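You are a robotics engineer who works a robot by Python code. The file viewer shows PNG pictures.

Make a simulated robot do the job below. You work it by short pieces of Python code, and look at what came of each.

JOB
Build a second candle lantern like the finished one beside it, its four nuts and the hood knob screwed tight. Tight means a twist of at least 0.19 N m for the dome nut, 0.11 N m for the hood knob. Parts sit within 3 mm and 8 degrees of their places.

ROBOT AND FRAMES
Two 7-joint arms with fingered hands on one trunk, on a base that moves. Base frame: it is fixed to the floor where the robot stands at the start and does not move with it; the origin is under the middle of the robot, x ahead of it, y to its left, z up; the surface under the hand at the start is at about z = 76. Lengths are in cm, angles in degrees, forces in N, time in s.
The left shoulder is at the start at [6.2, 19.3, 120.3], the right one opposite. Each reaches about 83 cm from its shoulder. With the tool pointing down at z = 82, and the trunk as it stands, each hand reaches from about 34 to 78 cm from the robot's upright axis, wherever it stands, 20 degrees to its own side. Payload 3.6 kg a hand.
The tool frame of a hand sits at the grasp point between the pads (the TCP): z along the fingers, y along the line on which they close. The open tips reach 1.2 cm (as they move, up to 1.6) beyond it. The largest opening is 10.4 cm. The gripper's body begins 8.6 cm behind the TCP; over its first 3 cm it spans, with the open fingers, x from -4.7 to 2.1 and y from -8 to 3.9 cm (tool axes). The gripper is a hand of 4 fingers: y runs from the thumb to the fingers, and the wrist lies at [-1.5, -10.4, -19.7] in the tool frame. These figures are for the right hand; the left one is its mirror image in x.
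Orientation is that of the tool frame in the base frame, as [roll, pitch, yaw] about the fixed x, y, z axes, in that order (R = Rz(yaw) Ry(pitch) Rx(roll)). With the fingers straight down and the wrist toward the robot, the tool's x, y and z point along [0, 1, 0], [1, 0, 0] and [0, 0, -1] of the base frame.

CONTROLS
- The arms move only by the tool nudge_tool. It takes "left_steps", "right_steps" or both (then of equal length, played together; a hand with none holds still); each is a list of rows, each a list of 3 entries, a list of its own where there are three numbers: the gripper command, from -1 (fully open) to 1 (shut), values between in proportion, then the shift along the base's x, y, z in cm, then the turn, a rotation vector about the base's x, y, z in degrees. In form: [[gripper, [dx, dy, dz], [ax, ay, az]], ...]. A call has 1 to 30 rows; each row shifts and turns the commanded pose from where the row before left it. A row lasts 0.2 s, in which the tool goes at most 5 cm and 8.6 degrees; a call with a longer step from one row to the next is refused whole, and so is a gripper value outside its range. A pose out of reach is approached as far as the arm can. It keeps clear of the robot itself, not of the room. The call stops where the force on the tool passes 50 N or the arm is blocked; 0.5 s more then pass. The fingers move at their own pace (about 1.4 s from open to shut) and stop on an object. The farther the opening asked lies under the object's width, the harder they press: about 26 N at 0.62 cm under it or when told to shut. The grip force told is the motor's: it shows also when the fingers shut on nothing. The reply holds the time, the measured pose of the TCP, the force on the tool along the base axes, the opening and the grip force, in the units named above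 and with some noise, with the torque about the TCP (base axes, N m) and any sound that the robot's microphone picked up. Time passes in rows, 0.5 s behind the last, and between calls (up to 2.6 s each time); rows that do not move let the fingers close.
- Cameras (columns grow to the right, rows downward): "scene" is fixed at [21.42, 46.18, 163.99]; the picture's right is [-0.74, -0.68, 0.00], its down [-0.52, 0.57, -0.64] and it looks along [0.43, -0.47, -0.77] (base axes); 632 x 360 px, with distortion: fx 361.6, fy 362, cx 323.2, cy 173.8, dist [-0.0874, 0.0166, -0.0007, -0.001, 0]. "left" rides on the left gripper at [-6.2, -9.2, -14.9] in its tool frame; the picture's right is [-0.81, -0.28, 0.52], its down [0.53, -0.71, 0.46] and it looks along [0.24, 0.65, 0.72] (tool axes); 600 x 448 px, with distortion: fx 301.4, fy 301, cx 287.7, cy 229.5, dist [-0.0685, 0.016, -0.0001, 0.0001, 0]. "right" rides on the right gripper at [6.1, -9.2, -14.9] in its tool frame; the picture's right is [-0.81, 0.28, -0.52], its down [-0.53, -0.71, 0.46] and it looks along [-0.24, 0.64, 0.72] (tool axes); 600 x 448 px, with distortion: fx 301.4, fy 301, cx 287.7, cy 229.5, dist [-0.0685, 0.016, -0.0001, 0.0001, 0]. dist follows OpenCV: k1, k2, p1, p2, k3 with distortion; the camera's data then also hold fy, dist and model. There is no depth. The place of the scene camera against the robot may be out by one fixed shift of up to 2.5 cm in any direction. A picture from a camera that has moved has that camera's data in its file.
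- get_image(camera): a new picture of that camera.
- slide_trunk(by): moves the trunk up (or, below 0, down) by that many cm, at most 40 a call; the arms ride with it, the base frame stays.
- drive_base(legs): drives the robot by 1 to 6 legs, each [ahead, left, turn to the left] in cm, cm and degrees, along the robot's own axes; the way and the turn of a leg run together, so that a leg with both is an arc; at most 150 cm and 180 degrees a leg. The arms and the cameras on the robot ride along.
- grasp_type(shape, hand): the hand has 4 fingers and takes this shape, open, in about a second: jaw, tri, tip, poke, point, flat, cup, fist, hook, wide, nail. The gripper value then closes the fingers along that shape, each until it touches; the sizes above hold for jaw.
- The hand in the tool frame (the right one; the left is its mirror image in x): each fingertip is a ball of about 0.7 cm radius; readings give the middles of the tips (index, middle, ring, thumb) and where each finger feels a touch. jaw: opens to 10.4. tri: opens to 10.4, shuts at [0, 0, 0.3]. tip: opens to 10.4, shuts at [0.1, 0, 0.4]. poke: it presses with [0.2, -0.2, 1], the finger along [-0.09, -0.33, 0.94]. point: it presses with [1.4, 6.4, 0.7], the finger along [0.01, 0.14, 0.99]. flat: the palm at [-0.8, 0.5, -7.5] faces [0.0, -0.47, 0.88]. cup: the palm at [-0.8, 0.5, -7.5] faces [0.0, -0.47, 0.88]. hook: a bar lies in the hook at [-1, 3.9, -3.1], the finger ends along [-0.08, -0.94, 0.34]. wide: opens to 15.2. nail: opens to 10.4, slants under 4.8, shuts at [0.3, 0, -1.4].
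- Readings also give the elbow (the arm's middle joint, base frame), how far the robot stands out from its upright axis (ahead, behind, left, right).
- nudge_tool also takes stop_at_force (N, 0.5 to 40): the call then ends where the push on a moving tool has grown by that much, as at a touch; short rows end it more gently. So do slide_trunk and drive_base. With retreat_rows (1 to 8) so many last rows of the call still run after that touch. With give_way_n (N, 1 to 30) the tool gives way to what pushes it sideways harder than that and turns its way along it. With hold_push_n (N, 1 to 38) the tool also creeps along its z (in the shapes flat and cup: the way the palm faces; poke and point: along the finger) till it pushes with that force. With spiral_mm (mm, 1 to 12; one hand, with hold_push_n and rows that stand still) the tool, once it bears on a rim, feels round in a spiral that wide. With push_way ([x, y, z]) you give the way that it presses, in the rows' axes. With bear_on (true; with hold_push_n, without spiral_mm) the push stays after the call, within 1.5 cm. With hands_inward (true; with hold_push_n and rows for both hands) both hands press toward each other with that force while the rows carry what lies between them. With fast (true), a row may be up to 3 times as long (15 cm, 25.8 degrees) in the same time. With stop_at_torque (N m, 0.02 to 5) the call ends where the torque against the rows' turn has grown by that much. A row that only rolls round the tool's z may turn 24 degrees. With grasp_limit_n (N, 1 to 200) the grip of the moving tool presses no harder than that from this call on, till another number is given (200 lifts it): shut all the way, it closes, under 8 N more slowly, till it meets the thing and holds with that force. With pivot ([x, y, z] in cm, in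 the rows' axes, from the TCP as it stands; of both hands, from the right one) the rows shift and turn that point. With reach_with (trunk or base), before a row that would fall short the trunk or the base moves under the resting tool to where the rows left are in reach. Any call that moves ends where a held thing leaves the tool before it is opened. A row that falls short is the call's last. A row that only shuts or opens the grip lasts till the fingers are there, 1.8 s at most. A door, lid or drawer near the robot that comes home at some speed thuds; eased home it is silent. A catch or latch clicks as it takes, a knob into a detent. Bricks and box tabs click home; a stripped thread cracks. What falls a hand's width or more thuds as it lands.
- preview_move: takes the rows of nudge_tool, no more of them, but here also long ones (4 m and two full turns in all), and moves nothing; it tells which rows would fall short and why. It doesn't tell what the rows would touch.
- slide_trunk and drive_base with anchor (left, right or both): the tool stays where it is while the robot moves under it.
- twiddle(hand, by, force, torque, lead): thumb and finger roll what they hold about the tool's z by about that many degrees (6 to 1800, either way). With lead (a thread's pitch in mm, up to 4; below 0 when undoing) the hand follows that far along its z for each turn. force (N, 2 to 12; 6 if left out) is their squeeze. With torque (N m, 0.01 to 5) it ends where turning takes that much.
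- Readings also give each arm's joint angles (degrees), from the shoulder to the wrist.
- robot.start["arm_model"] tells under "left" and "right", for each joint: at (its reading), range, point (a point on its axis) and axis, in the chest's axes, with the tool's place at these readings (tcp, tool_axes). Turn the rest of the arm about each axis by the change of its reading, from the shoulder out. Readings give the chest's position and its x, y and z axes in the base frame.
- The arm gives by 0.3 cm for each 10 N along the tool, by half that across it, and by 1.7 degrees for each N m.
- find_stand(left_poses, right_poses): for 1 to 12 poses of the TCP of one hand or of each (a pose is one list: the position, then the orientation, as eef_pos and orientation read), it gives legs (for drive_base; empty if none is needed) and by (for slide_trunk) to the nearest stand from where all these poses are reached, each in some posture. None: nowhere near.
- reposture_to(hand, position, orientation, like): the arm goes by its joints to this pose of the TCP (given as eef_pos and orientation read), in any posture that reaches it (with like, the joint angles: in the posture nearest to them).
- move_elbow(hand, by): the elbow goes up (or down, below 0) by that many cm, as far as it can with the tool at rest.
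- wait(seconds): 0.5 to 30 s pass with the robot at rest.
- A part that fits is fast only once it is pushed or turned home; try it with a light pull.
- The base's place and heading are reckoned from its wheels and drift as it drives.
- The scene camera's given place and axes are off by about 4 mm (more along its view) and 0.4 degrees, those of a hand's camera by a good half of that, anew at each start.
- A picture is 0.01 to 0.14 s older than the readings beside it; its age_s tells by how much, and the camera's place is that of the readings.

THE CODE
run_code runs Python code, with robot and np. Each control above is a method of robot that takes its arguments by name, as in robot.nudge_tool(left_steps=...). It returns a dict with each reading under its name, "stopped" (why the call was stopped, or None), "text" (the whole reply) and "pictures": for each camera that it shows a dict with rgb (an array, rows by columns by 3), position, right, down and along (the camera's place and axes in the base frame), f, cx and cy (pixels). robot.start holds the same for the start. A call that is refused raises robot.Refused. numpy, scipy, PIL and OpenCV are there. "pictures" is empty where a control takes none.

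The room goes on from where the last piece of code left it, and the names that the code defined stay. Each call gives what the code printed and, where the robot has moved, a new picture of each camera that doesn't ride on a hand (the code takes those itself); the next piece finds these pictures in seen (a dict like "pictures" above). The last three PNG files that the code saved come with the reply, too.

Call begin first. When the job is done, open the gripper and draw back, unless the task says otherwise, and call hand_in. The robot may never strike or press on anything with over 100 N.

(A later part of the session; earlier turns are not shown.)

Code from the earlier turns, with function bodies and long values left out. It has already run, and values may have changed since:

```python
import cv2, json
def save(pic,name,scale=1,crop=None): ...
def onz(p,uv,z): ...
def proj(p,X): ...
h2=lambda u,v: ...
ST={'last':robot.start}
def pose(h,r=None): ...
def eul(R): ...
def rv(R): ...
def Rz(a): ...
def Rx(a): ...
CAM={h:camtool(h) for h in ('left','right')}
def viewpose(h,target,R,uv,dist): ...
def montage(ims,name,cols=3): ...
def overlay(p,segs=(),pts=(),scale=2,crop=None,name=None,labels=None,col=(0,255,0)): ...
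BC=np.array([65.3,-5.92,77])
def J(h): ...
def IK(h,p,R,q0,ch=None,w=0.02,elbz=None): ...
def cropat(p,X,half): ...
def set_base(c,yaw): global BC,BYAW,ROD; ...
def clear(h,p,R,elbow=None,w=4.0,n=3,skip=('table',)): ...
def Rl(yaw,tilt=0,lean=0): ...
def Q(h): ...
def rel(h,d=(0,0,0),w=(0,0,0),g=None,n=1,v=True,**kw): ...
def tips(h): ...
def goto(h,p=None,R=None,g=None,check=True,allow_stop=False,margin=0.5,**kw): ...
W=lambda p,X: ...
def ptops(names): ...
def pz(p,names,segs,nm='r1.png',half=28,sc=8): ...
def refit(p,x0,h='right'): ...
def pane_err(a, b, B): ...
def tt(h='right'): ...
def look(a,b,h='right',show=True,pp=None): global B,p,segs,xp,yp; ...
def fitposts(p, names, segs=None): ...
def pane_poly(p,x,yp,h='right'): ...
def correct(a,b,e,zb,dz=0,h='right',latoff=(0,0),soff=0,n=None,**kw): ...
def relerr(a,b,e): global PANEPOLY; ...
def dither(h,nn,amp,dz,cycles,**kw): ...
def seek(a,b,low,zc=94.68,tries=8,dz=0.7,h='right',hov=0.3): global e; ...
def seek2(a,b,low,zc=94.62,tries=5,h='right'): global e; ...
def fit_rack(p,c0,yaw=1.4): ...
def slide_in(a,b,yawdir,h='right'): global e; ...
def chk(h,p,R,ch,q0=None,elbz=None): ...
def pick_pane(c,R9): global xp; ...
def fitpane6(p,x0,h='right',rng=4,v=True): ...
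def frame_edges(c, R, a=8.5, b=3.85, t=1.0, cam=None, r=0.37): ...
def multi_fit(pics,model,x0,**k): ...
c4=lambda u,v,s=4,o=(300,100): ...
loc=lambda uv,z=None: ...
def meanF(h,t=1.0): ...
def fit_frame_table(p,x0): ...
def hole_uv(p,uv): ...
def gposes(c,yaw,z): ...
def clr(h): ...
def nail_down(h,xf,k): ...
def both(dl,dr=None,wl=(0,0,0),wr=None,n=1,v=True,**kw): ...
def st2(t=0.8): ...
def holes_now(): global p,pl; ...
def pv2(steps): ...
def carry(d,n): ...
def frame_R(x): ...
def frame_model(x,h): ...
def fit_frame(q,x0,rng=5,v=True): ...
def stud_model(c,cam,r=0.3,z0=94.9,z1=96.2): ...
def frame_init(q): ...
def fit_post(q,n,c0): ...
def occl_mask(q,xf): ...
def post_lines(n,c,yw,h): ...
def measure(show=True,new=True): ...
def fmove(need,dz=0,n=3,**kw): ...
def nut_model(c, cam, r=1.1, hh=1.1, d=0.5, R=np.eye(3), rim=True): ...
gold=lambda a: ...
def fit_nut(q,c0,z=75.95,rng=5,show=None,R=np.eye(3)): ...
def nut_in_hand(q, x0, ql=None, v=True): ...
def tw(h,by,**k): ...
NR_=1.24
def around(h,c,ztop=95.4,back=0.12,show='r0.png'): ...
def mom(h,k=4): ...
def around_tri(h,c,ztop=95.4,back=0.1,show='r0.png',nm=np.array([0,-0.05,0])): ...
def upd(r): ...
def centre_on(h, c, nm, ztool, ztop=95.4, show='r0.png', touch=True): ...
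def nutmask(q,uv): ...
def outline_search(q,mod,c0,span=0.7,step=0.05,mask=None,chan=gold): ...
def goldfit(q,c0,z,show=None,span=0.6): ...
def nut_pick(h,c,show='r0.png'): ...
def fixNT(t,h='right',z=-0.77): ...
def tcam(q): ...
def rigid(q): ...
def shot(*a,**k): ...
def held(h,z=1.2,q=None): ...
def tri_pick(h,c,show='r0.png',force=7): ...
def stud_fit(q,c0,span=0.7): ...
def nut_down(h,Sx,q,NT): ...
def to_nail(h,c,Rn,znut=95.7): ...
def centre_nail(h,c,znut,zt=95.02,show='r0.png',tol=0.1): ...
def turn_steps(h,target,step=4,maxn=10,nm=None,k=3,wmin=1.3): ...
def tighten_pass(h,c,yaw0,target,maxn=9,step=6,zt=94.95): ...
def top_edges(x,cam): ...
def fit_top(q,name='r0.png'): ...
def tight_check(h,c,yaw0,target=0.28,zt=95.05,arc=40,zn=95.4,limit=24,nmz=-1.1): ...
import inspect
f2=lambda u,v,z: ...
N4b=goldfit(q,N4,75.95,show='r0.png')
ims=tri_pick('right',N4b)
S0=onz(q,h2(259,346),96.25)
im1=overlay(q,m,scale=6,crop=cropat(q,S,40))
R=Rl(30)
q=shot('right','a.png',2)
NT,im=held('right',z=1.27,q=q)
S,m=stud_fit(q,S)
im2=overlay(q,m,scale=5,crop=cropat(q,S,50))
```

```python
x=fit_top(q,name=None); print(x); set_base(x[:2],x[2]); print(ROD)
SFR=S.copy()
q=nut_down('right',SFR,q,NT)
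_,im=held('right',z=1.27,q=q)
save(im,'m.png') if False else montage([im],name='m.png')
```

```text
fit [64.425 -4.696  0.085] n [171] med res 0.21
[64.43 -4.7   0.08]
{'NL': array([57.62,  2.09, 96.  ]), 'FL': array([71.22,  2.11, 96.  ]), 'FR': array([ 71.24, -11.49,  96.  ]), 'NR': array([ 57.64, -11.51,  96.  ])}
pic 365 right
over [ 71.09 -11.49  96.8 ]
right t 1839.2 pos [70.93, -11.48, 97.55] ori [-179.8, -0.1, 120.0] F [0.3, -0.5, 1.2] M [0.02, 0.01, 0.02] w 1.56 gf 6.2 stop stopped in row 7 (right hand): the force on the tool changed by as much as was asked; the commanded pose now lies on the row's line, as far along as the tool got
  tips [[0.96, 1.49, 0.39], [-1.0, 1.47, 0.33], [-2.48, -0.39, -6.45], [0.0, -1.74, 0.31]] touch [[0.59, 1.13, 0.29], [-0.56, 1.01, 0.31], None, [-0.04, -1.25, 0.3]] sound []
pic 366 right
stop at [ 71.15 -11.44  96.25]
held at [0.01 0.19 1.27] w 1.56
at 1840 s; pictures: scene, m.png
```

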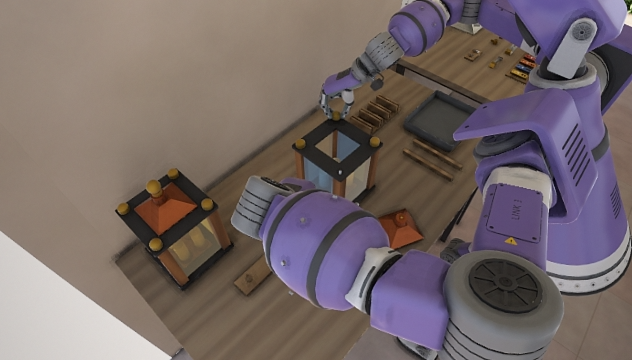

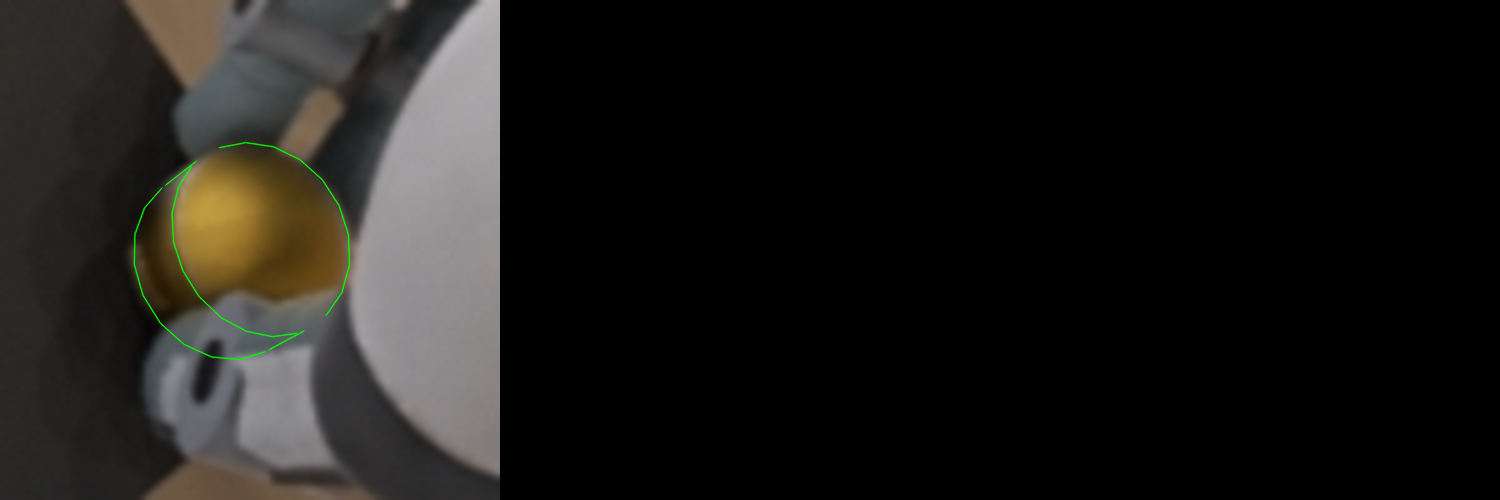

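```python
def meanpos(h,k=4):
    P=[]
    for i in range(k):
        q=shot(h); P.append(W(q,NT))
    return np.mean(P,0),q
rel('right',(0,0,0.4),n=2)
P,q=meanpos('right'); print(P, SFR)
d=SFR-P; d[2]=0
rel('right',d*1.2,n=2)
P,q=meanpos('right'); print(P, SFR)
```

```text
right t 1840.4 pos [70.97, -11.54, 97.87] ori [-179.8, -0.1, 120.0] F [0.3, 0.5, -0.3] M [0.04, 0.02, 0.01] w 1.55 gf 6.9 stop None
pic 367 right
pic 368 right
pic 369 right
pic 370 right
[ 71.15 -11.49  96.56] [ 71.24 -11.45  96.25]
right t 1842.9 pos [71.14, -11.41, 97.85] ori [-179.8, -0.1, 119.9] F [-0.3, 0.3, -1.7] M [-0.02, 0.04, -0.03] w 1.55 gf 6.9 stop None
pic 371 right
pic 372 right
pic 373 right
pic 374 right
[ 71.28 -11.38  96.56] [ 71.24 -11.45  96.25]
at 1845 s; pictures: scene
```

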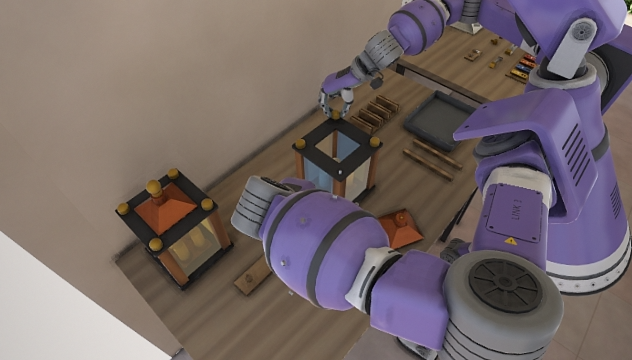

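```python
def rel_stud(h,name,q=None):
    q=q or shot(h); x=fit_top(q,name=None); i,j=dict(NL=(-1,1),FL=(1,1),FR=(1,-1),NR=(-1,-1))[name]
    s=np.r_[x[:2],0]+Rz(x[2])@[6.8*i,6.8*j,96.25]
    nt,_=held(h,z=1.27,q=q); n=W(q,nt); print('stud',s,'nut',n,'diff',(s-n)); return s-n
d=rel_stud('right','FR')
r=rel('right',(d[0]*0.7,d[1]*0.7,-0.15),n=1,v=False)
r=rel('right',(0,0,-1.0),n=9,stop_at_force=3); tips('right')
d=rel_stud('right','FR')
```

```text
pic 375 right
fit [64.415 -4.702  0.181] n [170] med res 0.22
held at [0.01 0.19 1.27] w 1.55
stud [ 71.24 -11.48  96.25] nut [ 71.29 -11.33  96.56] diff [-0.06 -0.15 -0.31]
right t 1847.7 pos [71.13, -11.55, 97.42] ori [-179.8, -0.1, 120.0] F [-0.7, 0.5, 1.2] M [-0.03, -0.02, 0.0] w 1.62 gf 7.3 stop stopped in row 6 (right hand): the force on the tool changed by as much as was asked; the commanded pose now lies on the row's line, as far along as the tool got
  tips [[0.93, 1.44, 0.44], [-0.86, 1.49, 0.4], [-2.48, -0.39, -6.45], [-0.1, -1.77, 0.39]] touch [[0.64, 1.05, 0.25], [-0.56, 1.13, 0.48], None, [-0.17, -1.15, 0.13]] sound []
pic 376 right
fit [64.453 -4.721  0.129] n [169] med res 0.24
held at [0.04 0.19 1.27] w 1.67
stud [ 71.27 -11.51  96.25] nut [ 71.33 -11.45  96.07] diff [-0.06 -0.05  0.18]
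at 1848 s; pictures: scene
```

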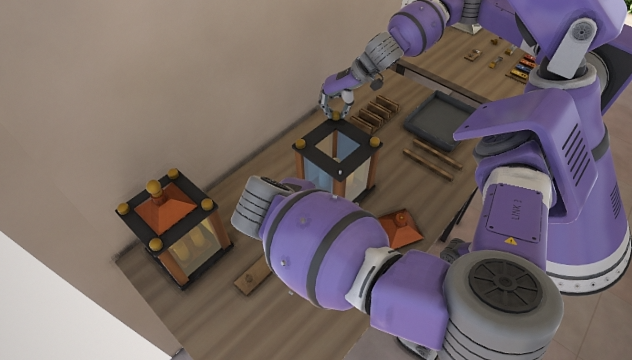

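```python
J('left'); print(pose('left')[0])
for tilt,yaw,dist in [(45,-70,24),(45,-50,24),(40,-60,26)]:
    R=Rl(yaw,tilt); p=viewpose('left',SFR,R,(400,200),dist)
    p0,R0=pose('left')
    t=robot.preview_move(left_steps=[[0.36,(p-p0).tolist(),rv(R@R0.T).tolist()]])['text'].split('\n')[0]
    print(yaw,tilt,p,p+R@CAM['left'][0],clear('left',p,R),t[:150])
```

```text
J [69.9, 116.1, -59.2, 112.4, 140.5, -60.2, -75.9] elbow [18.24, 28.47, 130.63]
[ 49.9   21.85 104.1 ]
-70 45 [77.1  -2.37 96.49] [ 65.58  11.51 100.39] [('thumb-lantern', 1.3), ('thumb-nutFL', 1.4), ('thumb-rodFL', 2.6)] every row is in reach
-50 45 [73.64 -0.91 96.49] [ 58.07   8.19 100.39] [('thumb-rodFL', -1.3), ('thumb-nutFL', -1.3), ('thumb-lantern', -1.1)] every row is in reach
-60 40 [74.68  0.24 97.57] [ 61.13  11.56 102.94] [('thumb-nutFL', -1.0), ('thumb-lantern', 0.3), ('thumb-rodFL', 0.5)] every row is in reach
at 1848 s; pictures: scene
```

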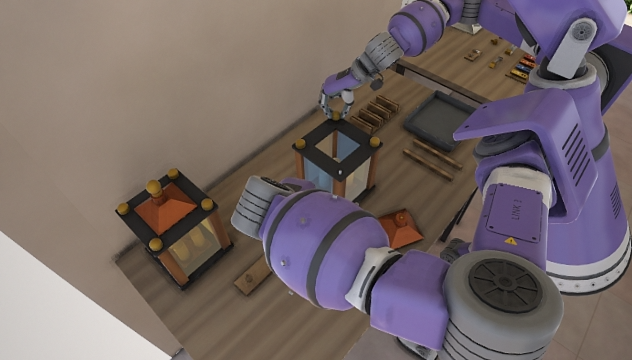

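```python
R=Rl(-65,45)
goto('left',(62,12,104),Rl(-62,25),step=3)
goto('left',(73,0.5,100.5),R,step=2,stop_at_force=6,margin=1.0)
ql=shot('left','a.png',2)
im=overlay(ql,[],scale=8,crop=cropat(ql,SFR+[0,0,0.5],40)); 
im2=overlay(ql,nut_model(np.r_[SFR[:2],95.7],ql['position'],NR_,1.05,0.62)+top_edges(np.r_[BC[:2],BYAW],ql['position']),scale=8,crop=cropat(ql,SFR+[0,0,0.5],40))
montage([im,im2],name='m.png')
```

```text
left t 1850.3 pos [62.19, 11.98, 103.89] ori [154.8, -0.1, 27.8] F [-0.6, 0.8, -0.5] M [0.03, 0.0, -0.02] w 3.36 gf 0.0 stop None
left t 1857.8 pos [73.12, 0.55, 100.54] ori [135.1, -0.1, 25.2] F [-0.4, 0.3, 0.1] M [0.03, 0.0, 0.04] w 3.36 gf 0.1 stop None
pic 377 left
at 1858 s; pictures: scene, a.png, m.png
```

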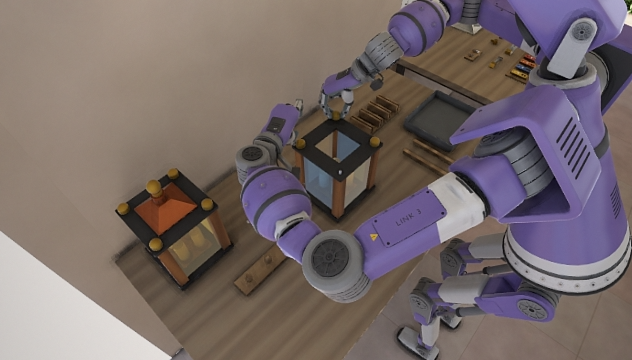

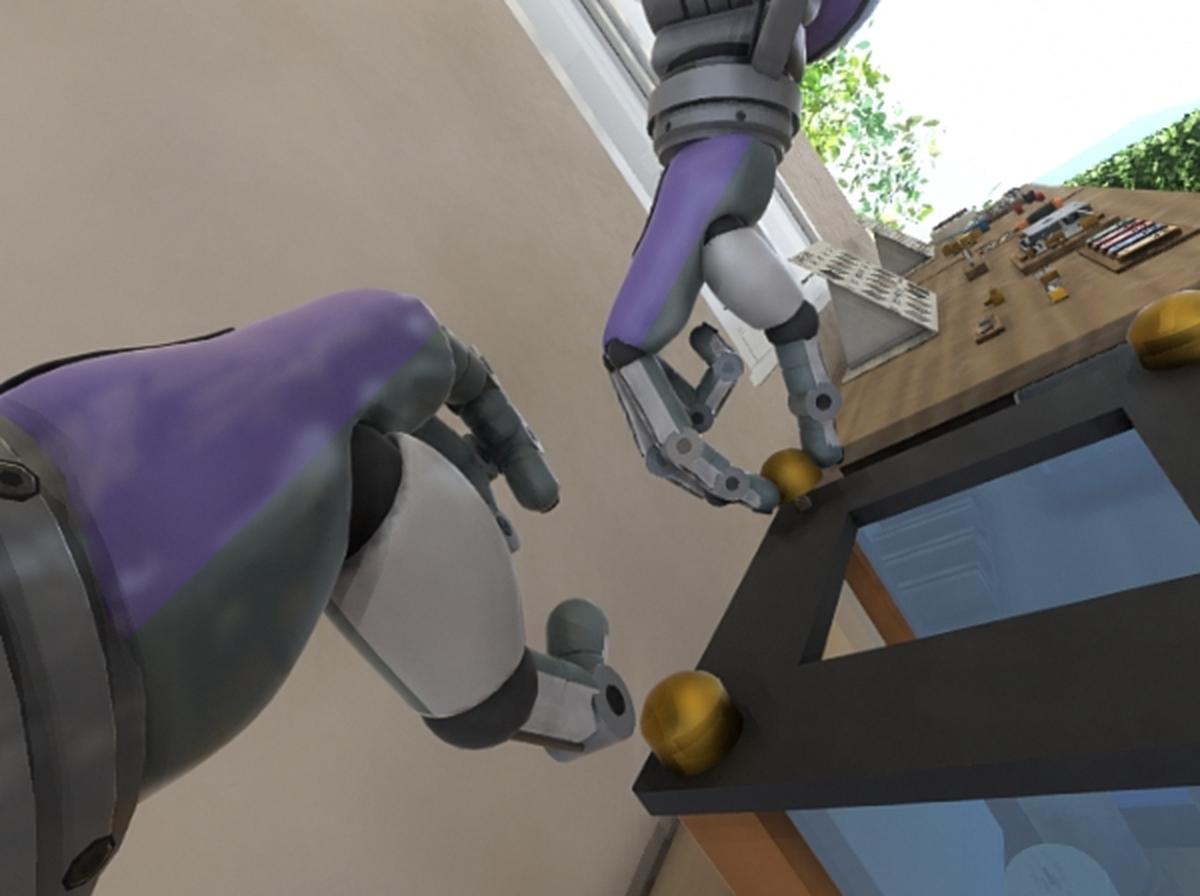

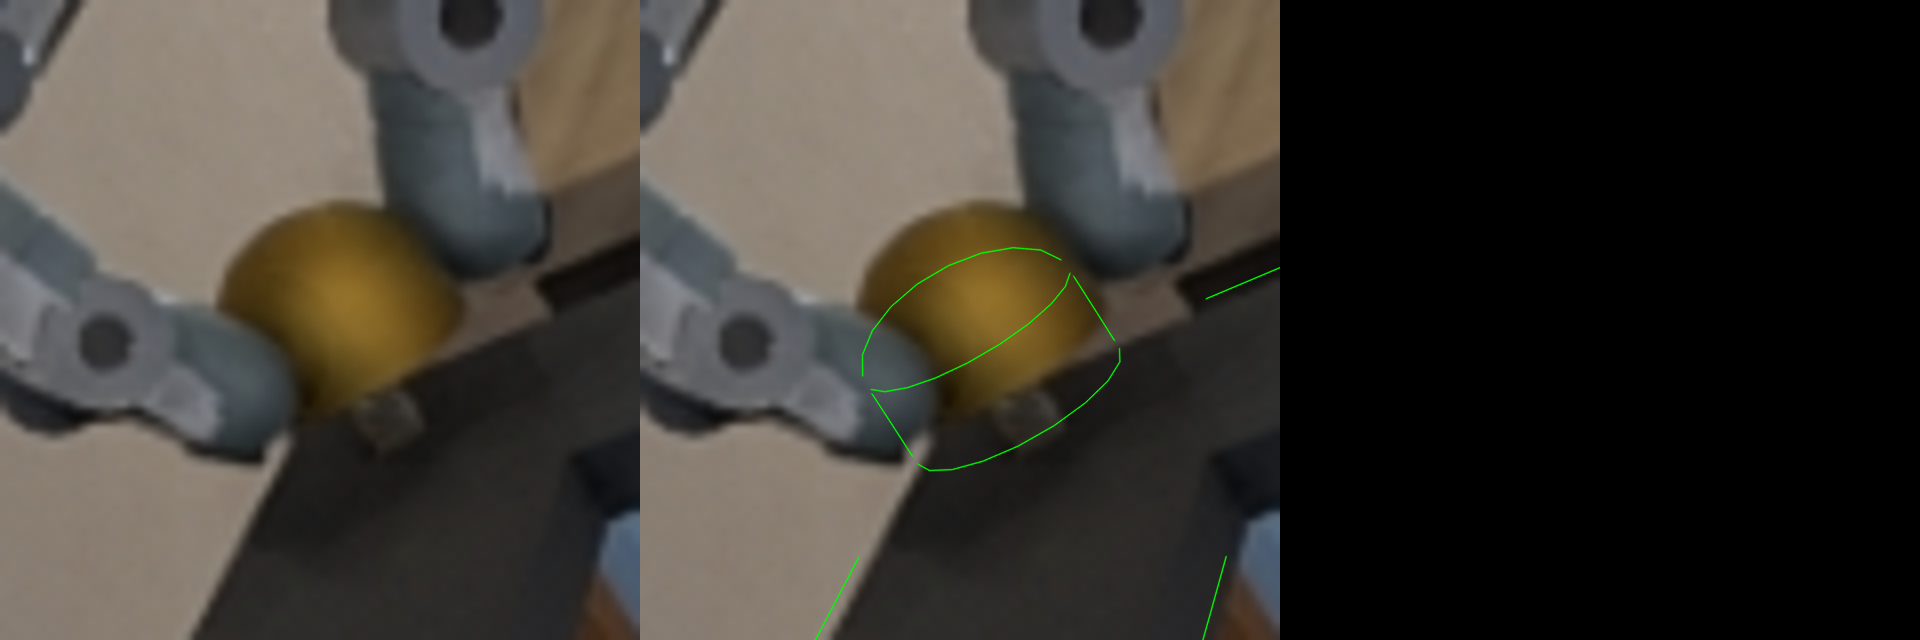

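```python
from PIL import Image, ImageDraw
def upright(q,X,half=2.5,px=600):
    # virtual camera looking at X with world z up
    o=np.array(q['position']); d=np.array(X,float)-o; L=np.linalg.norm(d); d/=L
    r=np.cross(d,[0,0,1]); r/=np.linalg.norm(r); u=np.cross(r,d)
    g=np.linspace(-half,half,px); A,B=np.meshgrid(g,-g)
    P=np.array(X,float)+A.reshape(-1,1)*r+B.reshape(-1,1)*u
    uv=proj(q,P).astype(np.float32)
    im=cv2.remap(np.ascontiguousarray(q['rgb']),uv[:,0].reshape(px,px),uv[:,1].reshape(px,px),cv2.INTER_CUBIC)
    return im,r,u
im,r_,u_=upright(ql,SFR)
print(r_,u_)
im=np.clip((im/255.)**0.65*255,0,255).astype(np.uint8)
I=Image.fromarray(im); D=ImageDraw.Draw(I)
for k in range(-2,3):
    D.line([(300+k*120,0),(300+k*120,15)],fill=(0,255,0)); D.line([(0,300+k*120),(15,300+k*120)],fill=(0,255,0))
I.save('m.png')
```

```text
[-0.92 -0.4   0.  ] [ 0.12 -0.26  0.96]
at 1858 s; pictures: m.png
```

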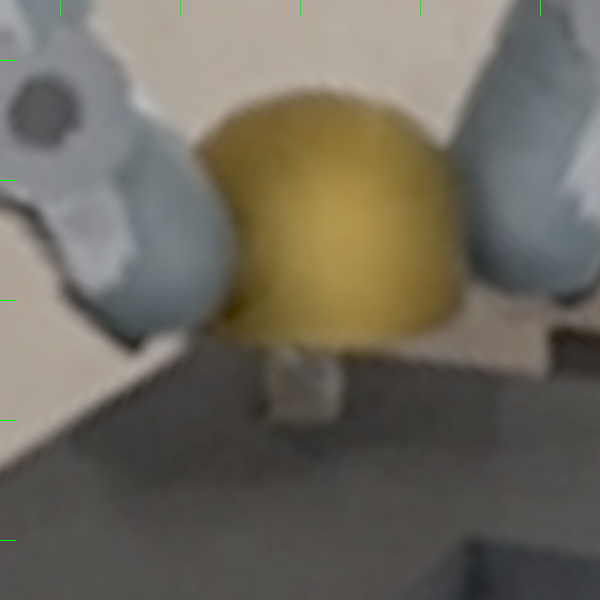

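```python
def side(h,X,name=None,half=2.5,px=500):
    q=shot(h); im,r_,u_=upright(q,X,half,px); im=np.clip((im/255.)**0.65*255,0,255).astype(np.uint8)
    I=Image.fromarray(im); D=ImageDraw.Draw(I); s=px/half/2
    for k in range(-int(half),int(half)+1):
        D.line([(px/2+k*s,0),(px/2+k*s,12)],fill=(0,255,0)); D.line([(0,px/2+k*s),(12,px/2+k*s)],fill=(0,255,0))
    if name: I.save(name)
    return I
rel('right',(0.14,0.02,0),n=4,hold_push_n=1.5); tips('right')
I=side('left',SFR,'m.png',px=600)
d=rel_stud('right','FR')
```

```text
right t 1859.3 pos [71.3, -11.49, 97.2] ori [-179.8, -0.1, 120.0] F [0.8, -0.3, -0.2] M [-0.01, 0.01, 0.01] w 1.65 gf 7.3 stop None
  tips [[0.9, 1.57, 0.45], [-0.97, 1.47, 0.44], [-2.48, -0.39, -6.45], [0.06, -1.76, 0.3]] touch [[0.62, 1.11, 0.23], [-0.54, 1.03, 0.46], None, [-0.19, -1.14, 0.2]] sound []
pic 378 left
pic 379 right
fit [64.44  -4.657  0.063] n [157] med res 0.23
held at [0.01 0.19 1.27] w 1.65
stud [ 71.25 -11.45  96.25] nut [ 71.42 -11.36  95.94] diff [-0.18 -0.09  0.31]
at 1860 s; pictures: scene, m.png
```

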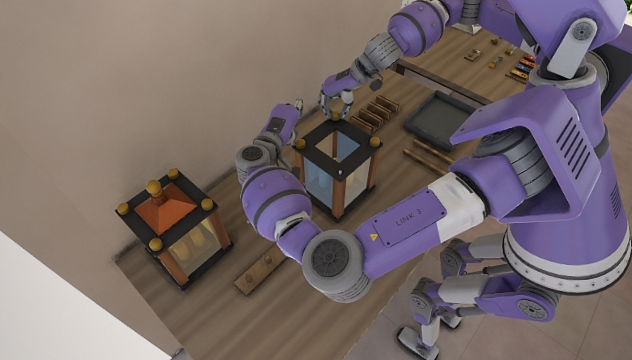

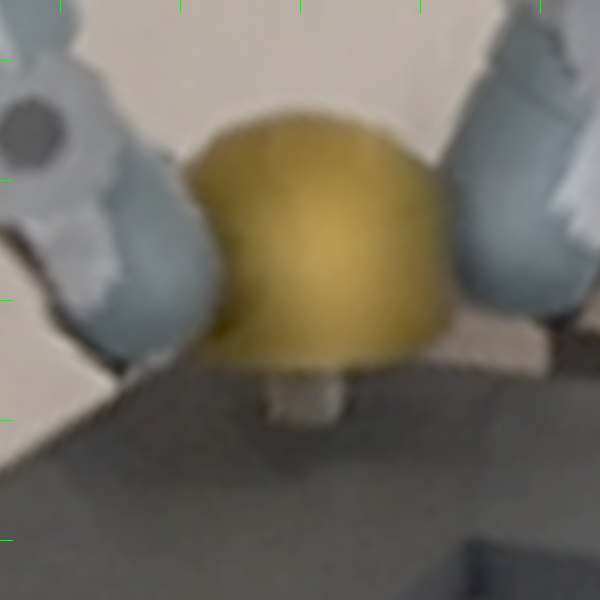

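```python
rel('right',(0,0,-0.6),n=6,stop_at_force=3); tips('right')
I=side('left',SFR,'m.png',px=600)
d=rel_stud('right','FR')
```

```text
right t 1862.3 pos [71.23, -11.45, 96.85] ori [-179.9, -0.1, 120.0] F [0.4, -0.3, 1.6] M [0.01, -0.04, -0.01] w 1.69 gf 7.1 stop stopped in row 6 (right hand): the force on the tool changed by as much as was asked; the commanded pose now lies on the row's line, as far along as the tool got
  tips [[0.9, 1.57, 0.45], [-0.86, 1.39, 0.41], [-2.48, -0.39, -6.45], [0.06, -1.76, 0.3]] touch [[0.63, 1.14, 0.29], [-0.59, 1.09, 0.41], None, [-0.07, -1.19, 0.15]] sound []
pic 380 left
pic 381 right
fit [64.441 -4.609  0.23 ] n [165] med res 0.19
held at [0.02 0.19 1.27] w 1.69
stud [ 71.27 -11.38  96.25] nut [ 71.39 -11.35  95.62] diff [-0.12 -0.03  0.63]
at 1863 s; pictures: scene, m.png
```

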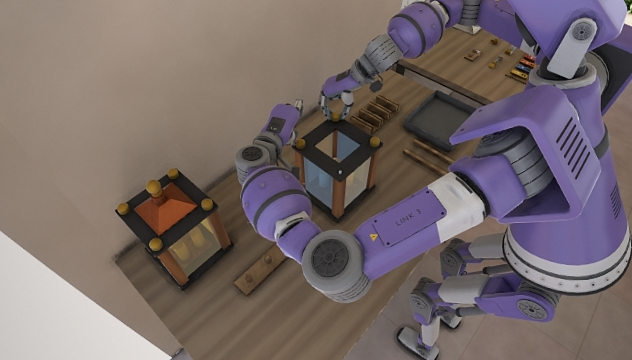

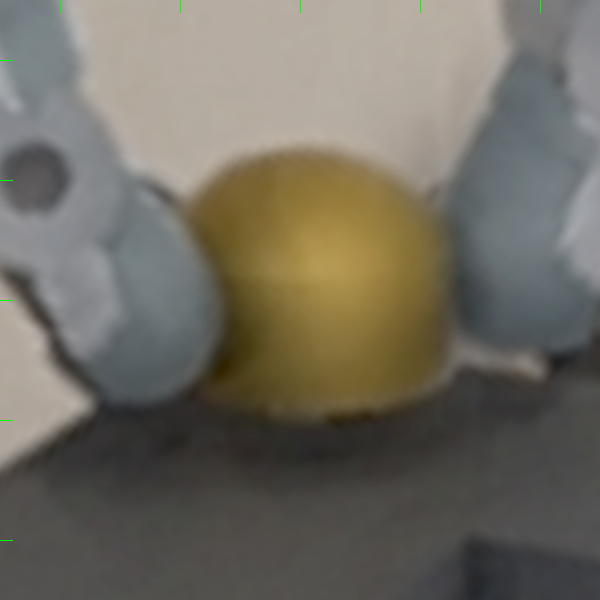

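```python
goto('left',(71.5,4.5,101.5),None,step=2,margin=1.0)
p0,R0=pose('right')
for yaw in (50,60,70,80,90):
    R=Rl(yaw); p=np.r_[SFR[:2],95.0]
    t=robot.preview_move(right_steps=[[0.3,(p-p0).tolist(),rv(R@R0.T).tolist()]])['text'].split('\n')[0]
    q_,e1,e2,el=IK('right',p,R,Q('right'),w=0.005); print(yaw,t[:100],np.round(q_),clear('right',p+[0,0,2.5],R))
to_nail('right',SFR,Rl(70)); J('right')
c=centre_nail('right',SFR,95.7)
I=side('left',SFR,'m.png',px=600)
```

```text
left t 1864.8 pos [71.38, 4.41, 101.39] ori [135.1, -0.1, 25.2] F [0.5, -0.3, 0.8] M [-0.03, 0.0, -0.01] w 3.36 gf 0.1 stop None
50 every row is in reach [ 113.   20. -102.   96.   66.  -46.   38.] [('thumb-lantern', 2.8), ('index-lantern', 2.9), ('thumb-rodFR', 3.0)]
60 every row is in reach [110.  21. -98.  93.  75. -45.  18.] [('thumb-lantern', 2.9), ('index-lantern', 2.9), ('thumb-rodFR', 3.0)]
70 every row is in reach [105.  21. -91.  89.  83. -49.  -2.] [('index-lantern', 2.9), ('thumb-lantern', 2.9), ('thumb-rodFR', 3.0)]
80 every row is in reach [100.  20. -84.  84.  89. -55. -20.] [('index-lantern', 2.9), ('thumb-lantern', 2.9), ('thumb-rodFR', 3.1)]
90 every row is in reach [ 97.  17. -78.  78.  94. -62. -35.] [('index-lantern', 2.9), ('thumb-lantern', 3.0), ('thumb-rodFR', 3.1)]
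  J [111.5, 21.5, -96.0, 89.5, 89.6, -46.1, -1.8] elbow [55.99, -47.62, 120.68]
pic 382 right
nut in tool [0.23 0.15 1.9 ] z 97.6
pic 383 right
nut in tool [ 0.22 -0.08 -0.03] z 95.67
pic 384 right
nut in tool [ 0.21 -0.01 -0.65] z 95.05
right t 1876.8 pos [71.52, -11.47, 95.09] ori [179.8, -0.1, 160.0] F [-0.4, -0.6, 0.0] M [0.0, 0.0, 0.0] w 3.33 gf 0.1 stop None
pic 385 left
at 1877 s; pictures: scene, r0.png, m.png
```

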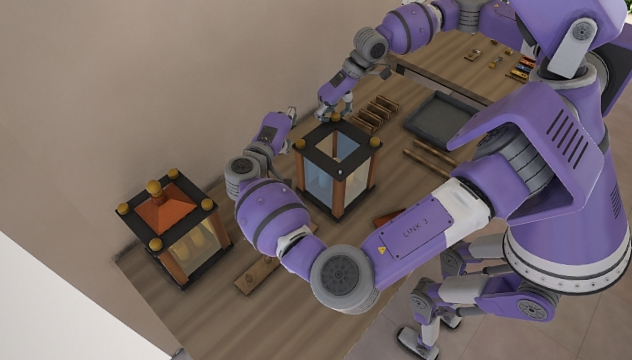

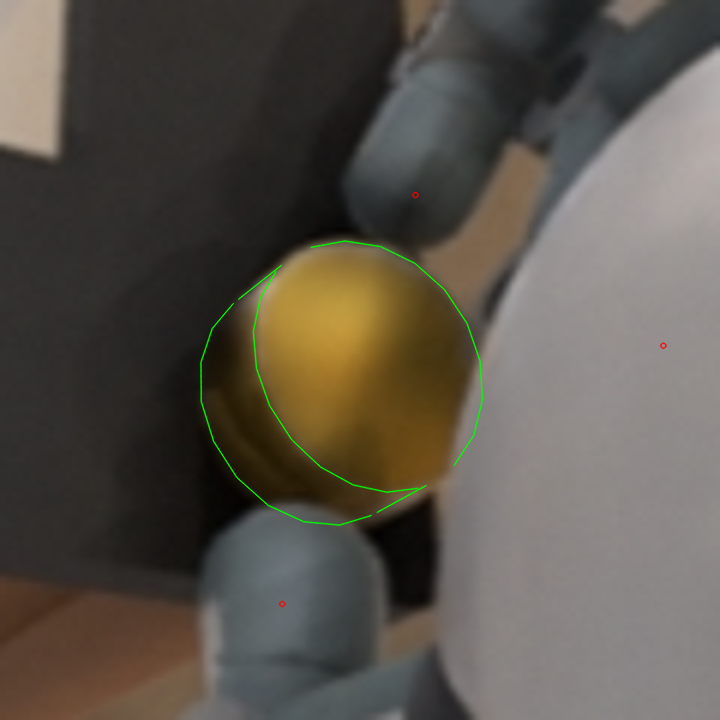

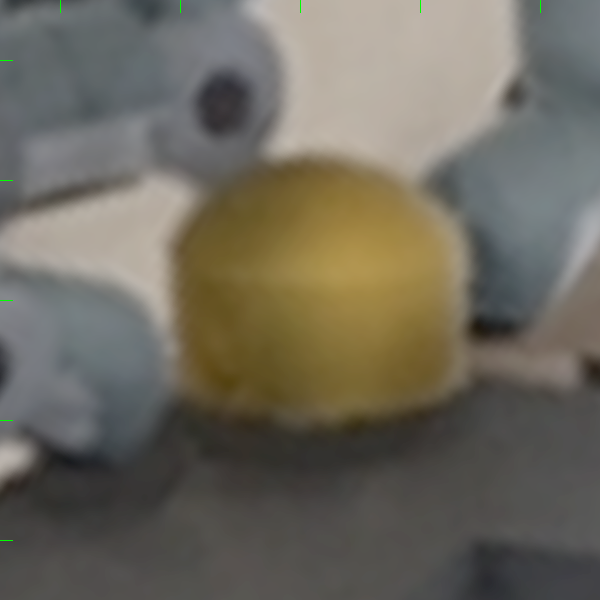

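```python
I0=side('left',SFR)
r=tw('right',900,force=6,torque=0.07,lead=0.3)
I1=side('left',SFR); _,im=held('right',z=95.03-95.45)
montage([I0,I1,im],name='m.png')
```

```text
pic 386 left
['time_s: 1933.9', 'stops so far: 1, the hardest at 62 N', 'fingers rolled: 900.0', 'strokes: 27']
right t 1933.9 pos [71.46, -11.39, 94.9] ori [179.8, -0.1, 160.0] F [-0.3, -0.4, 0.4] M [0.01, 0.0, -0.01] w 2.45 gf 0.0 stop None
  tips [[0.84, 1.91, -1.2], [-0.92, -0.27, -5.08], [-2.6, -0.63, -5.94], [-0.27, -1.94, -1.43]] touch None sound []
pic 387 left
pic 388 right
held at [ 0.23 -0.01 -0.42] w 2.86
Traceback (most recent call last):
  File "code253", line 4, in <module>
    montage([I0,I1,im],name='m.png')
    ~~~~~~~^^^^^^^^^^^^^^^^^^^^^^^^^
  File "code12", line 7, in montage
    w=max(i.shape[1] for i in ims);h=max(i.shape[0] for i in ims)
  File "code12", line 7, in <genexpr>
    w=max(i.shape[1] for i in ims);h=max(i.shape[0] for i in ims)
          ^^^^^^^
AttributeError: 'Image' object has no attribute 'shape'. Did you mean: 'save'?
at 1935 s; pictures: scene
```

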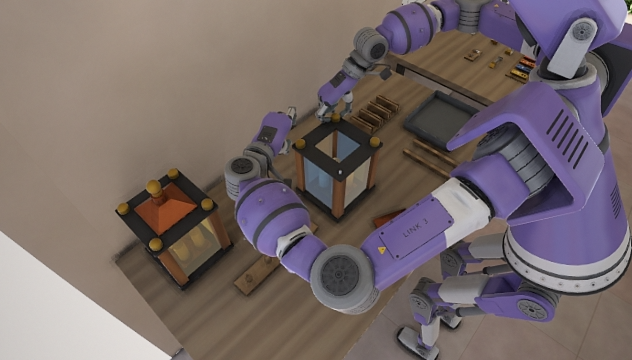

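```python
r=tw('right',500,force=6,torque=0.07,lead=0.01)
I2=side('left',SFR)
montage([np.array(I0),np.array(I1),np.array(I2)],name='m.png')
```

```text
['time_s: 1971.2', 'stops so far: 1, the hardest at 62 N', 'fingers rolled: 492.0', 'strokes: 17', 'stopped: the twist at the wrist rose to the torque asked for']
right t 1971.2 pos [71.45, -11.38, 94.89] ori [179.8, -0.1, 160.0] F [-1.0, 0.1, -0.1] M [0.02, 0.01, 0.02] w 2.69 gf 0.2 stop the twist at the wrist rose to the torque asked for
  tips [[0.78, 2.04, -1.29], [-0.96, -0.32, -5.16], [-2.48, -0.77, -5.94], [-0.23, -2.17, -1.49]] touch None sound []
pic 389 left
at 1972 s; pictures: scene, m.png
```

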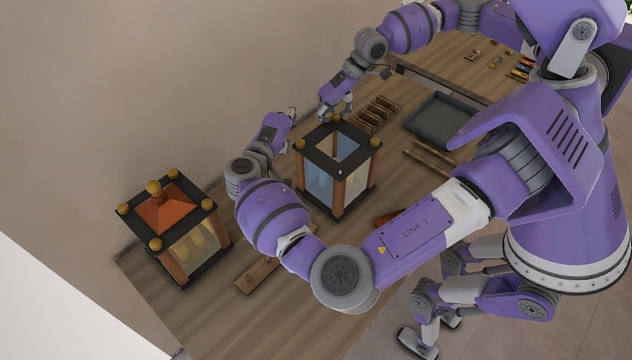

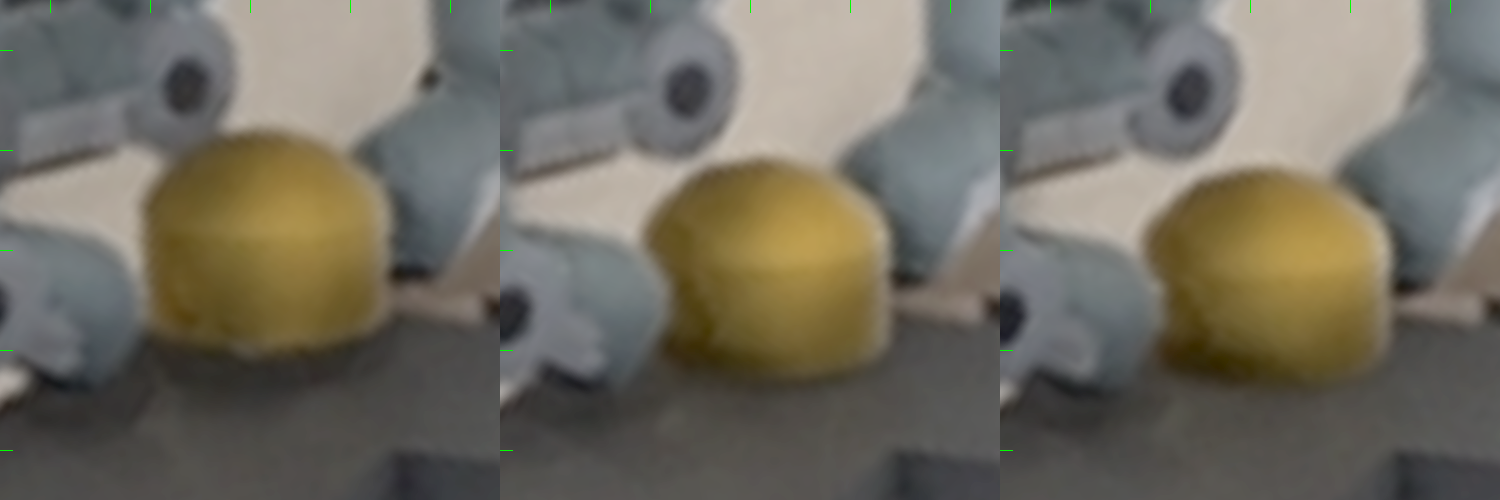

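```python
def tight2(h,c,yaw0,target=0.24,zt=95.05,arc=40,zn=95.4,limit=24,nmz=-1.1,recentre=True):
    m=1 if h=='right' else -1; Rn=Rl(yaw0)
    rel(h,g=0.36,n=1,v=False)
    p0=pose(h)[0]
    if p0[2]<zt+0.4: rel(h,(0,0,zt+0.5-p0[2]),n=1,v=False)
    p0=pose(h)[0]; goto(h,np.r_[c[:2],p0[2]]-Rn@[0.25*m,-0.06,0],Rn,margin=None,v=False,astep=6,stop_at_force=5)
    c=centre_nail(h,c,zn,zt=zt)
    if pose(h)[0][2]<zt-0.07: rel(h,(0,0,zt-pose(h)[0][2]),n=1,v=False)
    F0,M0=mom(h,3)
    rel(h,g=1,n=1,grasp_limit_n=limit,v=False); rel(h,n=2,v=False)
    nm=np.array([0.27*m,-0.06,nmz]); done=0; best=0
    F,M=mom(h,2); Mz=(M-np.cross(pose(h)[1]@nm/100,F))[2]; print('free Mz %.3f'%M0[2],'grip F',F,'Mz %.3f'%Mz,'z',pose(h)[0][2])
    while done<arc:
        piv=pose(h)[1]@nm; y0=eul(pose(h)[1])[2]
        d=np.clip(F*0.025,-0.12,0.12)*(np.abs(F)>1.2)
        st=10 if Mz<target-0.06 else 6
        r=rel(h,d,(0,0,-st),n=4,v=False,pivot=piv.tolist(),stop_at_torque=float(max(0.06,target+0.03-Mz)))
        M1=np.array(r[h+'_moment']); F,M=mom(h,3); Mz=(M-np.cross(piv/100,F))[2]
        y1=eul(pose(h)[1])[2]; done+=max(2,(y0-y1+180)%360-180)
        print('turned %.0f'%done,'F',F,'Mz %.3f (first %.2f)'%(Mz,M1[2]),'w',ST['last'][h+'_gripper_width'],'z',pose(h)[0][2],'STOP' if r['stopped'] else '')
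        best=max(best,Mz)
        if Mz>target or np.linalg.norm(F)>7.5 or ST['last'][h+'_gripper_width']<1.3: break
    rel(h,g=0.36,n=1,v=False)
    return c,best
c,b=tight2('right',c,70,arc=50); print(c,b); J('right')
```

```text
pic 390 right
nut in tool [ 0.41 -0.18  0.08] z 95.49
pic 391 right
nut in tool [ 0.33 -0.04 -0.26] z 95.14
right t 1975.7 pos [71.53, -11.5, 95.14] ori [180.0, 0.4, 160.1] F [-0.3, 0.5, -0.8] M [0.01, 0.01, 0.04] w 3.25 gf 0.2 stop None
free Mz -0.033 grip F [-2.15 -1.73  7.02] Mz 0.099 z 95.53
turned 10 F [1.36 1.88 4.46] Mz 0.169 (first 0.18) w 1.65 z 95.52 
turned 20 F [-3.04  1.07  3.47] Mz 0.187 (first 0.22) w 1.6 z 95.6 
turned 26 F [-3.46  3.08  3.15] Mz 0.210 (first 0.21) w 1.54 z 95.62 
turned 32 F [-3.62  4.21  1.6 ] Mz 0.221 (first 0.19) w 1.55 z 95.69 
turned 38 F [-1.93  2.02  1.91] Mz 0.211 (first 0.22) w 1.51 z 95.68 
right t 1995.2 pos [70.96, -11.2, 95.73] ori [179.6, 0.4, 119.1] F [0.3, 0.2, 0.2] M [0.11, -0.09, 0.23] w 1.46 gf 23.8 stop stopped in row 4 (right hand): the torque grew by the amount asked; the commanded pose is now the measured one
turned 41 F [ 0.06 -0.24  0.87] Mz 0.236 (first 0.23) w 1.45 z 95.82 STOP
right t 1998.0 pos [71.6, -10.92, 95.82] ori [179.7, 0.4, 114.4] F [7.8, 5.2, -0.2] M [-0.05, 0.06, 0.06] w 0.02 gf 24.0 stop stopped in row 4 (right hand): the held thing left the tool; the commanded pose is now the measured one
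turned 46 F [9.08 7.18 0.82] Mz 0.053 (first 0.06) w 0.02 z 95.94 STOP
[ 71.24 -11.37  95.4 ] 0.23629285165287217
  J [111.9, 15.3, -99.7, 98.3, 51.3, -64.3, 70.8] elbow [56.55, -44.31, 120.55]
at 2002 s; pictures: scene, r0.png
```

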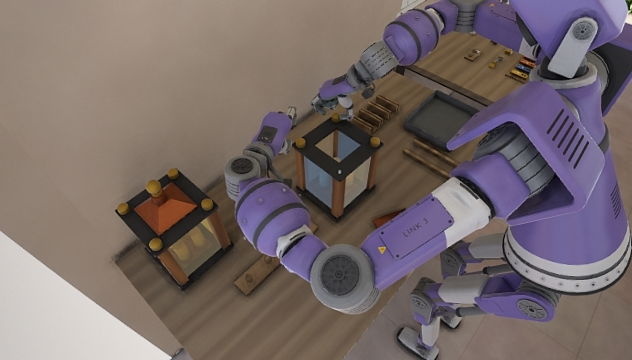

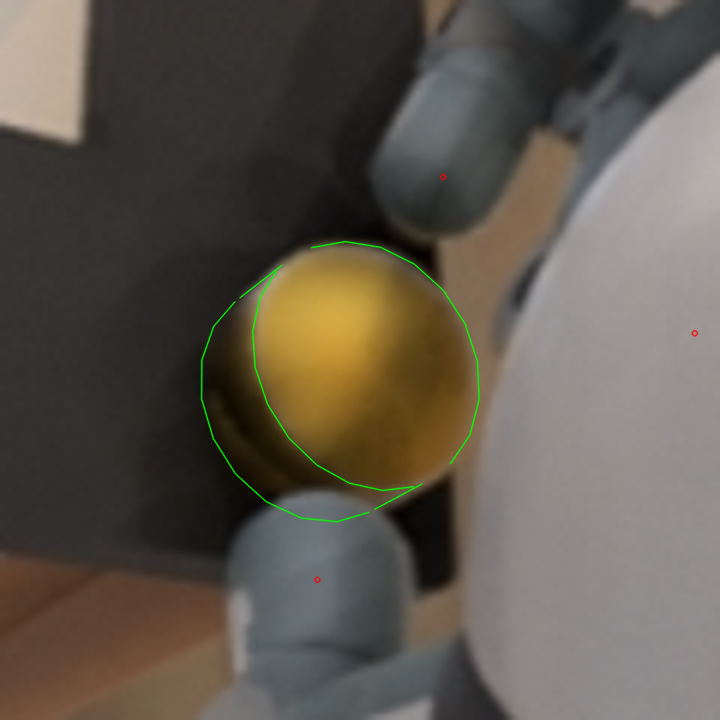

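```python
h='right'; Rn=Rl(70)
rel(h,(0,0,1.6),n=2,v=False)
goto(h,np.r_[c[:2],97.3]-Rn@[0.25,-0.06,0],Rn,margin=None,v=False,astep=6,stop_at_force=5)
c=centre_nail(h,c,95.4,zt=95.02)
r=tw(h,50,force=12,torque=0.26,lead=0.01); J(h)
q=shot(h,'a.png',2); print(fit_top(q,name=None))
```

```text
pic 392 right
nut in tool [ 0.3  -0.54  1.83] z 97.24
pic 393 right
nut in tool [0.26 0.05 0.28] z 95.68
pic 394 right
nut in tool [ 0.32 -0.13 -0.44] z 94.96
pic 395 right
nut in tool [ 0.3  -0.05 -0.45] z 94.95
right t 2010.3 pos [71.52, -11.68, 94.89] ori [-179.8, 0.0, 160.0] F [-0.3, -0.3, -0.5] M [0.01, 0.0, 0.0] w 3.46 gf 0.0 stop None
['time_s: 2021.8', 'stops so far: 1, the hardest at 62 N', 'fingers rolled: 50.0', 'strokes: 4']
right t 2021.8 pos [71.35, -11.63, 95.11] ori [-179.8, 0.1, 160.1] F [0.4, -0.9, 0.2] M [-0.02, -0.01, -0.01] w 2.68 gf 0.0 stop None
  tips [[0.75, 2.1, -1.37], [-0.93, -0.28, -5.14], [-2.45, -0.65, -5.84], [-0.21, -1.99, -1.51]] touch None sound []
  J [109.3, 21.0, -97.5, 88.5, 87.7, -44.2, -2.2] elbow [56.15, -47.45, 119.43]
pic 396 right
fit [64.399 -4.607 -1.045] n [174] med res 0.14
[64.4  -4.61 -1.04]
at 2022 s; pictures: scene, r0.png, a.png
```

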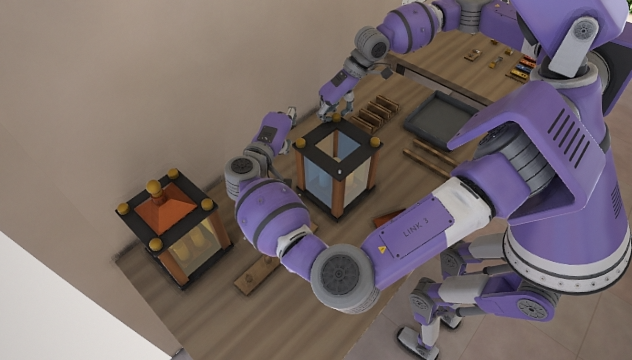

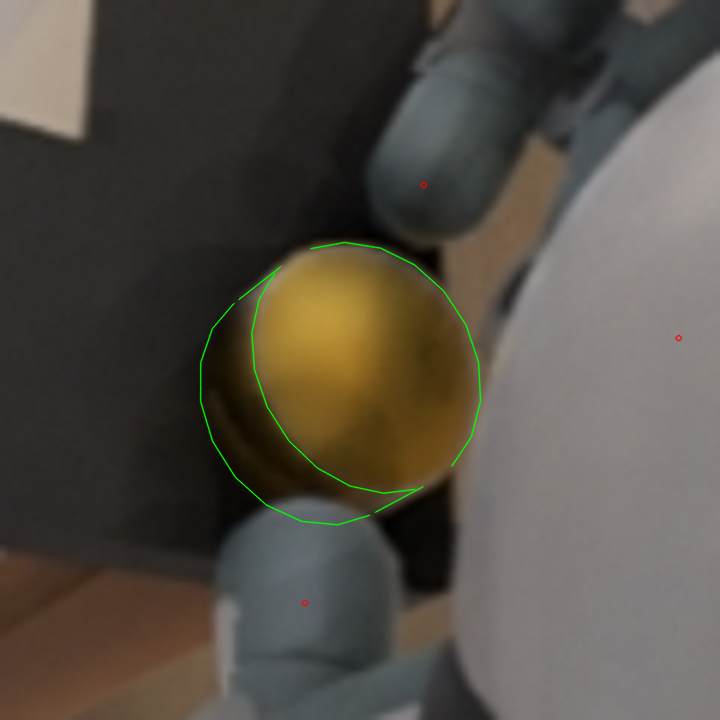

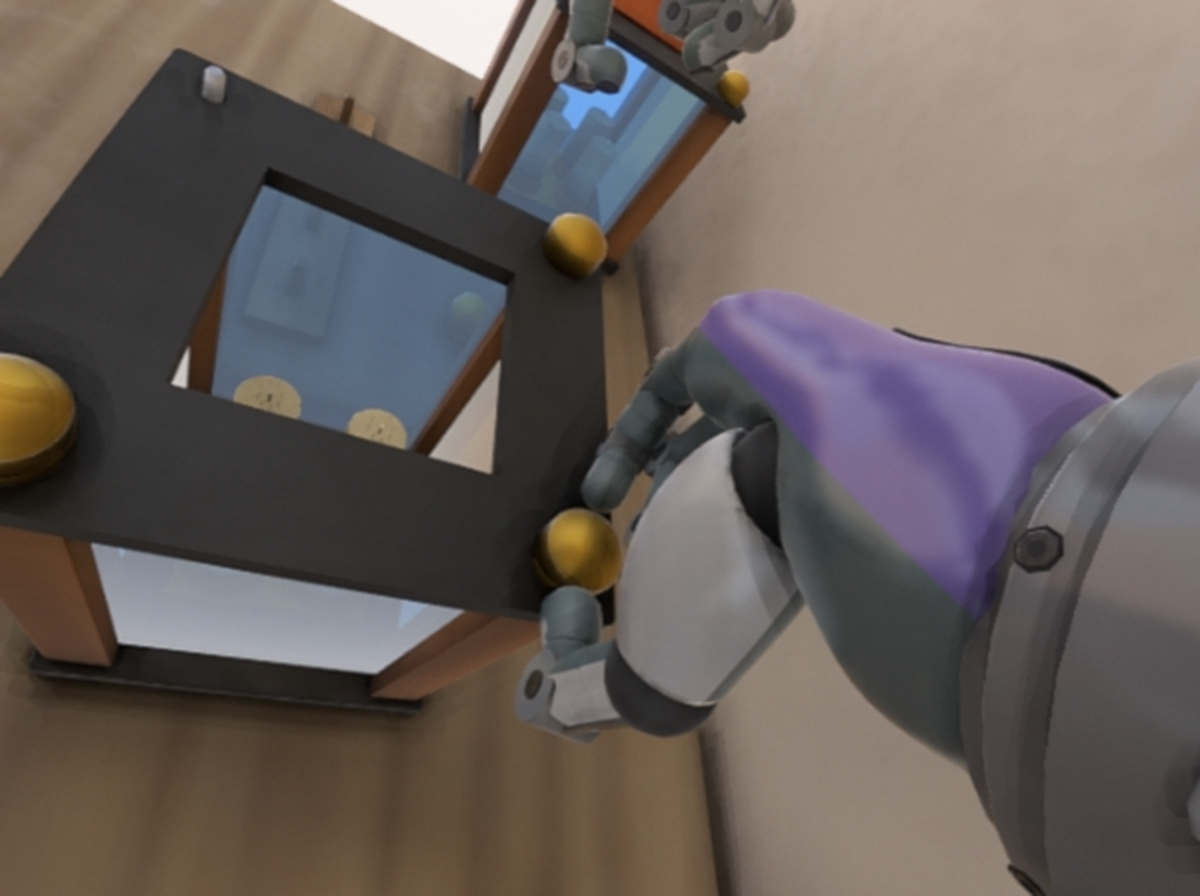

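```python
r=tw(h,70,force=12,torque=0.26,lead=0.01); J(h)
_,im=held('right',z=pose(h)[0][2]-95.4); montage([im],name='m.png')
```

```text
['time_s: 2033.4', 'stops so far: 1, the hardest at 62 N', 'fingers rolled: 69.0', 'strokes: 4']
right t 2033.4 pos [71.34, -11.63, 95.11] ori [-179.8, 0.1, 160.1] F [-0.1, -0.6, 0.8] M [0.03, 0.01, 0.03] w 2.62 gf 0.1 stop None
  tips [[0.88, 2.04, -1.33], [-0.9, -0.31, -4.99], [-2.51, -0.63, -5.94], [-0.33, -2.02, -1.58]] touch None sound []
  J [109.3, 21.0, -97.4, 88.5, 87.7, -44.2, -2.2] elbow [56.15, -47.45, 119.43]
pic 397 right
held at [ 0.24  0.02 -0.29] w 2.99
at 2034 s; pictures: scene, m.png
```

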